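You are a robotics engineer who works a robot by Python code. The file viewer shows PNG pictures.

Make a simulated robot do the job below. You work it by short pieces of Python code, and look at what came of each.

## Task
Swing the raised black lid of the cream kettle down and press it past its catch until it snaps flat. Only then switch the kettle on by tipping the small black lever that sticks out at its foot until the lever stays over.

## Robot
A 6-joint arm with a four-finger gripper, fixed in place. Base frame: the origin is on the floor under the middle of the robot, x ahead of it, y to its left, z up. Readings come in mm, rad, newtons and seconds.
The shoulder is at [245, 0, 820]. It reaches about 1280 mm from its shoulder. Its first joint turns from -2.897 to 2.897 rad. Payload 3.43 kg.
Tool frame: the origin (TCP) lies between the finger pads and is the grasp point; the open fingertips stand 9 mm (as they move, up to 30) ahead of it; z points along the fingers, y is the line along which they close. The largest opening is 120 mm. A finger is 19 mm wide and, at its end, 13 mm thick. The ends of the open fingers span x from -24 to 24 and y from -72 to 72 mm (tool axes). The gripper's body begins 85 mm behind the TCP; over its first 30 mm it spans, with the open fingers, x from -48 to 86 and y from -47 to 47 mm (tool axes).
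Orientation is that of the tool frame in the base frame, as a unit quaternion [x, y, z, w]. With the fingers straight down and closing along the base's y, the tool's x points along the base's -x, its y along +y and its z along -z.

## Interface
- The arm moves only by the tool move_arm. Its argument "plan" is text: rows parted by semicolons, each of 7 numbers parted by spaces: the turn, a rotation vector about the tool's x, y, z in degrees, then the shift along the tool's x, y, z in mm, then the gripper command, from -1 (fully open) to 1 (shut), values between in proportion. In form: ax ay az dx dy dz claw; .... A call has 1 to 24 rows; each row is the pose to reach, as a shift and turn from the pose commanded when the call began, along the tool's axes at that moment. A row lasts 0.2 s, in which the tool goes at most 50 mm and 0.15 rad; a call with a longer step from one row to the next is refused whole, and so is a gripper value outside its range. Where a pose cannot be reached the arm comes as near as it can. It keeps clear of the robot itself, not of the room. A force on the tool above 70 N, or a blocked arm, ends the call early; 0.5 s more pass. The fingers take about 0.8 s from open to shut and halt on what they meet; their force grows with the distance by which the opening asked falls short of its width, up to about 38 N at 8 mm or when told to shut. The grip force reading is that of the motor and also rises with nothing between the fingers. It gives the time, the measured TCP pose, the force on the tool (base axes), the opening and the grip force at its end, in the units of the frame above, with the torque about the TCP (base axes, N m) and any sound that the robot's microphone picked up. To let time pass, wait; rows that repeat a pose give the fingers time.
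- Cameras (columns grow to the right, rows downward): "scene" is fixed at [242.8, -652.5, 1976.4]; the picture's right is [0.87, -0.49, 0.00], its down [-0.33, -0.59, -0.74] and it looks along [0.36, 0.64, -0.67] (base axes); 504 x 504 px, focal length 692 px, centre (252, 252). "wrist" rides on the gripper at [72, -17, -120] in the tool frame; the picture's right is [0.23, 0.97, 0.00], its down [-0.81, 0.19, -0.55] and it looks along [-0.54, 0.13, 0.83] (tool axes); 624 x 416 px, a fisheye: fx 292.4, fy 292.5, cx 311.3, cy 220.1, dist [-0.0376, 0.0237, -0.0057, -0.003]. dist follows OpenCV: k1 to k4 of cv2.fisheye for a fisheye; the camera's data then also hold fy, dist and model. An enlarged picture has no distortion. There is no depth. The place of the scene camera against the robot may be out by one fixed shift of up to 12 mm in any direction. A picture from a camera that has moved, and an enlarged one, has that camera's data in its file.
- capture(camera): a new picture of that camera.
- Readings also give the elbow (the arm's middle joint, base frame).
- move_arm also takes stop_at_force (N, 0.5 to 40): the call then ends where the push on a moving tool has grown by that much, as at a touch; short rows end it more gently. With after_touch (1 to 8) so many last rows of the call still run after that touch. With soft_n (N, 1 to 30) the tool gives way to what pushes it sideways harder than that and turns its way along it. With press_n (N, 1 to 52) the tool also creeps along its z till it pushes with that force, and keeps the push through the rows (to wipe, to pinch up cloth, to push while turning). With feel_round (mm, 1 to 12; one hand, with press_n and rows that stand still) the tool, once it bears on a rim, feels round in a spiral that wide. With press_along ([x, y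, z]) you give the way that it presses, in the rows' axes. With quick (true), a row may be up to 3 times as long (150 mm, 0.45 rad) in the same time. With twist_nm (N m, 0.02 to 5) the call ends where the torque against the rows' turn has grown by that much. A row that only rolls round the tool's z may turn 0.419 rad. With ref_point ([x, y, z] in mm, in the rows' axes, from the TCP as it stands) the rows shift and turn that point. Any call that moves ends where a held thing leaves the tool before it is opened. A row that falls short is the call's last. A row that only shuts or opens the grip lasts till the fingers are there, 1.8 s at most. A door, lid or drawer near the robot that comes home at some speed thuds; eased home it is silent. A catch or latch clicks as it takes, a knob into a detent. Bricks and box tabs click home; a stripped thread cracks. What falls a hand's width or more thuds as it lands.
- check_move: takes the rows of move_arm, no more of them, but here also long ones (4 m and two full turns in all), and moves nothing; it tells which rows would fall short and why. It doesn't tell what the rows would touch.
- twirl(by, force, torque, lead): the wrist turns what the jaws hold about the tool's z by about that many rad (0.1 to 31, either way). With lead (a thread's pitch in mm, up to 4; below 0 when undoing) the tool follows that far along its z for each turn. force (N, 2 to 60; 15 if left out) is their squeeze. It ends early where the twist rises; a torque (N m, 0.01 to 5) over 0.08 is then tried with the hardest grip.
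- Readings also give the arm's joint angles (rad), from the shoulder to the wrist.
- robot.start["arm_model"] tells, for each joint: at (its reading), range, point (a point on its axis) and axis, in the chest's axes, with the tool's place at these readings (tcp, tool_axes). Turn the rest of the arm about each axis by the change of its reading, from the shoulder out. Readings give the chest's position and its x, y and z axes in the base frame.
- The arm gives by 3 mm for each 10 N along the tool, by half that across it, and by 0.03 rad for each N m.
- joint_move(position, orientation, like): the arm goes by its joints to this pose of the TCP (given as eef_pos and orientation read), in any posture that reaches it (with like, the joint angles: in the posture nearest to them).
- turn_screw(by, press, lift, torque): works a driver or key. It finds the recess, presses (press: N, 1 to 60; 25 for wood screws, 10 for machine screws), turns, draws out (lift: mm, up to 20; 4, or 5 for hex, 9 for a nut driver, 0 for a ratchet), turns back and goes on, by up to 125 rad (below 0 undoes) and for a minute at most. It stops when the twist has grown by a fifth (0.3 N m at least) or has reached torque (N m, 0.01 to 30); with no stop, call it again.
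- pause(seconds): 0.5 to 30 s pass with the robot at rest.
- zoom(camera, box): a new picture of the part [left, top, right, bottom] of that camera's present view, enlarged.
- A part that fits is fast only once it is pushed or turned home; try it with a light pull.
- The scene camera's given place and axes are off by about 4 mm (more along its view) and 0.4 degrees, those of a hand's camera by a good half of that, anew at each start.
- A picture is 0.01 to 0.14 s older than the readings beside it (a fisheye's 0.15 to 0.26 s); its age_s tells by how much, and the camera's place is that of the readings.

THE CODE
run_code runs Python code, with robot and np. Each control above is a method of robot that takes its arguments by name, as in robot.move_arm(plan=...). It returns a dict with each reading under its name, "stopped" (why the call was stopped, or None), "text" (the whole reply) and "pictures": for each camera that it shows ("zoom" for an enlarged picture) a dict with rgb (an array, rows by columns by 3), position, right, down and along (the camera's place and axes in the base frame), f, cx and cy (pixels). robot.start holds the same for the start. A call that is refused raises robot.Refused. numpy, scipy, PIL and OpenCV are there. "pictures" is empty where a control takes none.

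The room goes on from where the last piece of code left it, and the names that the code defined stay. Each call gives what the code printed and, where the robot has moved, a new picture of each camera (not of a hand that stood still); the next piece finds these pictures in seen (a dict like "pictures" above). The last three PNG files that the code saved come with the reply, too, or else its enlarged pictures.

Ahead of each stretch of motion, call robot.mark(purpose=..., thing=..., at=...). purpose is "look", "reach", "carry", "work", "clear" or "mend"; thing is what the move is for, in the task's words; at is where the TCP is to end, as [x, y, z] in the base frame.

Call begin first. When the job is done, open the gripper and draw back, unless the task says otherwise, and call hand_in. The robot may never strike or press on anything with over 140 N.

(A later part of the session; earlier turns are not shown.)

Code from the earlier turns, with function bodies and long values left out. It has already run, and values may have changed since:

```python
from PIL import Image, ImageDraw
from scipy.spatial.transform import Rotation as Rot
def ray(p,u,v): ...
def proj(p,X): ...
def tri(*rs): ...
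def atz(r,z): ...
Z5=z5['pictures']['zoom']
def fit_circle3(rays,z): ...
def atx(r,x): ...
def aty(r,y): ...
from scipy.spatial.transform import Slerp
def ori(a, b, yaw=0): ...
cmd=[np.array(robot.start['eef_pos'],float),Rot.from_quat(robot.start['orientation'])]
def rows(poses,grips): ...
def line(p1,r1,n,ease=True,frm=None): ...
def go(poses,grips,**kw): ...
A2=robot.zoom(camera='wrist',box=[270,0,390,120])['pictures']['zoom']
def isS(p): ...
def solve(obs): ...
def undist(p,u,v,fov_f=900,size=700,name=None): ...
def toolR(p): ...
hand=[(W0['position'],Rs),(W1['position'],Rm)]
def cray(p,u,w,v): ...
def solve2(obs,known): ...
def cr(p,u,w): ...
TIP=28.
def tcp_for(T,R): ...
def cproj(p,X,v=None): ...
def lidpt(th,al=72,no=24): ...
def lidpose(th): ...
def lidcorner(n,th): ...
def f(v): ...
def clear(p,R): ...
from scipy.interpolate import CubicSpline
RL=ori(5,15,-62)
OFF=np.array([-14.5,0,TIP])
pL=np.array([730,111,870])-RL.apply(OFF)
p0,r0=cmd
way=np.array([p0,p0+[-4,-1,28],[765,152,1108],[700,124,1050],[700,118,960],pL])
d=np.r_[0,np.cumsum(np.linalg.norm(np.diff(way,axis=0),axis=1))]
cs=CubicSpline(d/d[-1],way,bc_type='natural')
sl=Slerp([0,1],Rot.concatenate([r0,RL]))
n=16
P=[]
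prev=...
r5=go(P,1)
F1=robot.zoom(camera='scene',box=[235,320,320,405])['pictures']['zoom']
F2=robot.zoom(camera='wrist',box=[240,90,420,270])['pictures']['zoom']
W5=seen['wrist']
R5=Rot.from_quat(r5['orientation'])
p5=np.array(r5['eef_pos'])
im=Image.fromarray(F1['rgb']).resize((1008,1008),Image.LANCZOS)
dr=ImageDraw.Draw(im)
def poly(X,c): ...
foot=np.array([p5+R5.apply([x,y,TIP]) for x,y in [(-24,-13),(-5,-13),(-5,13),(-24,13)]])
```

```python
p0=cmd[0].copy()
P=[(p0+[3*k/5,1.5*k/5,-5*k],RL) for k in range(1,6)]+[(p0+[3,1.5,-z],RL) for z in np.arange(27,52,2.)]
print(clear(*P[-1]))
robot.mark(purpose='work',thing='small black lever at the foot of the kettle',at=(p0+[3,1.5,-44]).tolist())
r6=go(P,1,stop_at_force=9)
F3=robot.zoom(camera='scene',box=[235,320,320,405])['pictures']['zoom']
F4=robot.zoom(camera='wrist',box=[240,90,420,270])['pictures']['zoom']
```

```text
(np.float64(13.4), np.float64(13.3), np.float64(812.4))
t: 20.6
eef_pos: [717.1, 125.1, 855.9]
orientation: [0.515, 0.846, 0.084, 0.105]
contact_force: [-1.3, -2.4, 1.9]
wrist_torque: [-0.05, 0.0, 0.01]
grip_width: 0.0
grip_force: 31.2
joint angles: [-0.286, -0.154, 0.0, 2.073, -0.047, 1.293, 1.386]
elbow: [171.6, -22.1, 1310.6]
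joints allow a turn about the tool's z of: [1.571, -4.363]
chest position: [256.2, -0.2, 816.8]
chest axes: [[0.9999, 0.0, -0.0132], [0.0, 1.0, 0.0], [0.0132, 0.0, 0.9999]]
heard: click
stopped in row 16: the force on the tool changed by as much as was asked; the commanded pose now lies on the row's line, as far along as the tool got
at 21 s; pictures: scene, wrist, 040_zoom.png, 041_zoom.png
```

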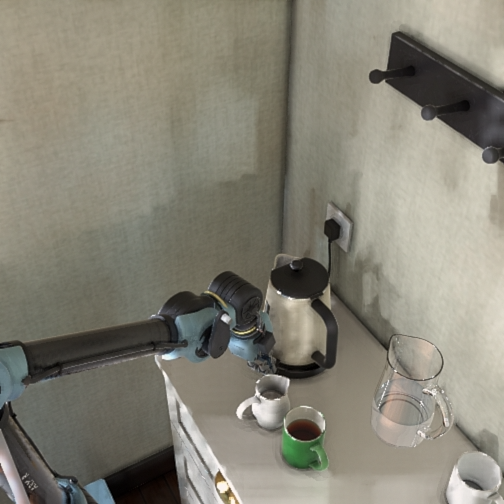

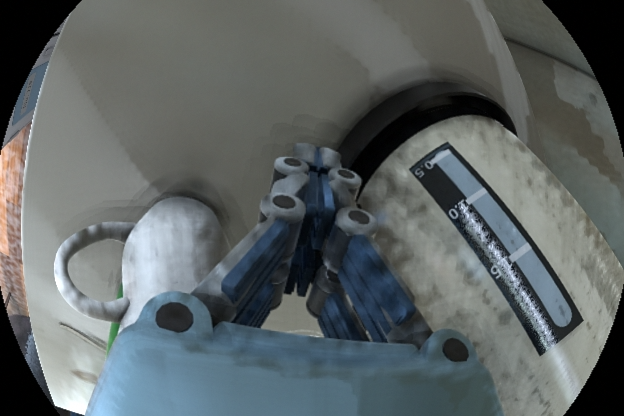

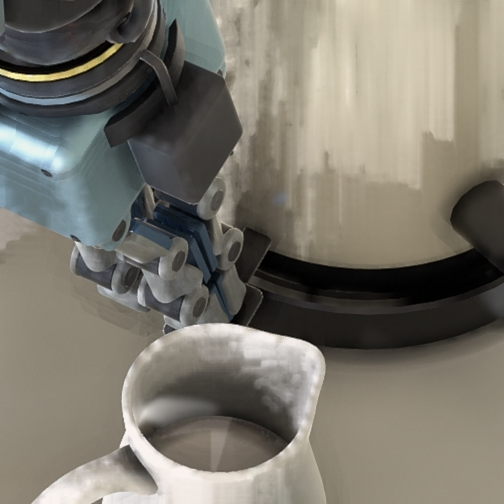

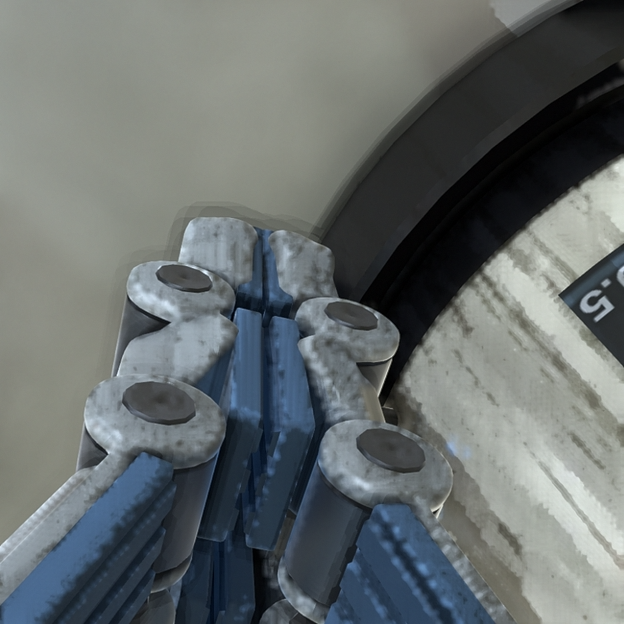

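```python
p0,r0=cmd
way=np.array([p0,p0+[-4,-1,35],[700,122,950],[668,116,1020],[625,108,1085]])
d=np.r_[0,np.cumsum(np.linalg.norm(np.diff(way,axis=0),axis=1))];cs=CubicSpline(d/d[-1],way,bc_type='natural')
n=10;P=[];G=[]
for i in range(1,n+1):
    t=i/n;s=0.4*t+0.6*(3*t*t-2*t**3);P.append((cs(s),r0));G.append(1 if i<=5 else max(-1,1-0.5*(i-5)))
print([clear(*q)[:2] for q in P])
robot.mark(purpose='clear',thing='small black lever at the foot of the kettle',at=way[-1].tolist())
r7=go(P,G)
G1=robot.zoom(camera='scene',box=[235,320,320,405])['pictures']['zoom']
G2=robot.zoom(camera='scene',box=[240,230,360,390])['pictures']['zoom']
```

```text
[(np.float64(18.7), np.float64(18.8)), (np.float64(23.4), np.float64(22.4)), (np.float64(30.5), np.float64(25.8)), (np.float64(40.9), np.float64(34.6)), (np.float64(54.9), np.float64(52.2)), (np.float64(71.5), np.float64(77.5)), (np.float64(88.7), np.float64(102.9)), (np.float64(106.8), np.float64(125.7)), (np.float64(122.1), np.float64(144.1)), (np.float64(133.3), np.float64(156.5))]
t: 23.0
eef_pos: [624.3, 105.7, 1085.5]
orientation: [0.515, 0.847, 0.086, 0.102]
contact_force: [-0.2, 0.1, -0.4]
wrist_torque: [-0.01, -0.03, 0.01]
grip_width: 120.0
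grip_force: 0.1
joint angles: [-0.309, -0.466, 0.0, 1.431, -0.045, 1.295, 1.408]
elbow: [29.3, -65.7, 1262.8]
joints allow a turn about the tool's z of: [1.571, -4.363]
chest position: [256.2, -0.1, 816.8]
chest axes: [[0.9999, 0.0, -0.0132], [0.0, 1.0, 0.0], [0.0132, 0.0, 0.9999]]
at 23 s; pictures: scene, wrist, 044_zoom.png, 045_zoom.png
```

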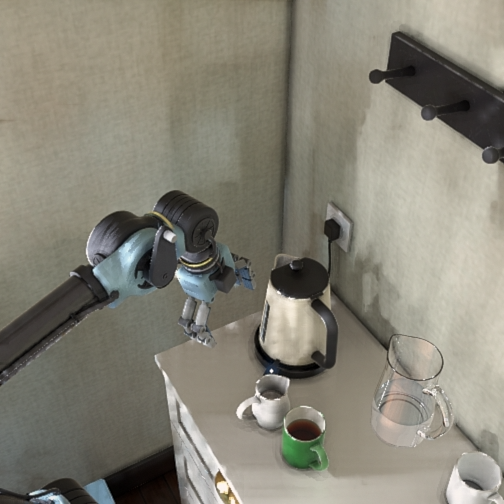

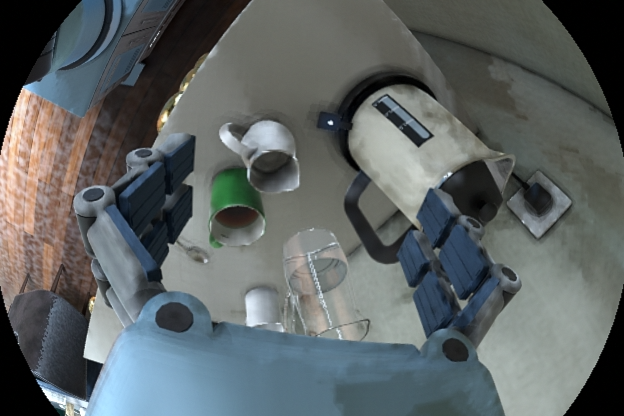

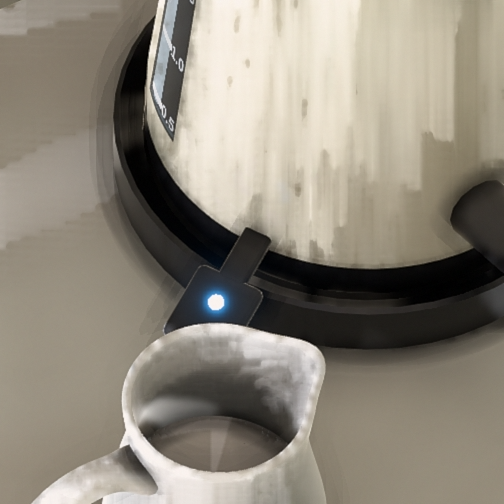

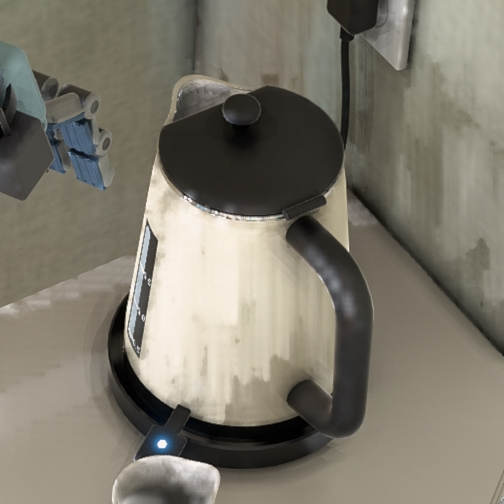

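Request:
hand_in()

```text
Handed in.
```

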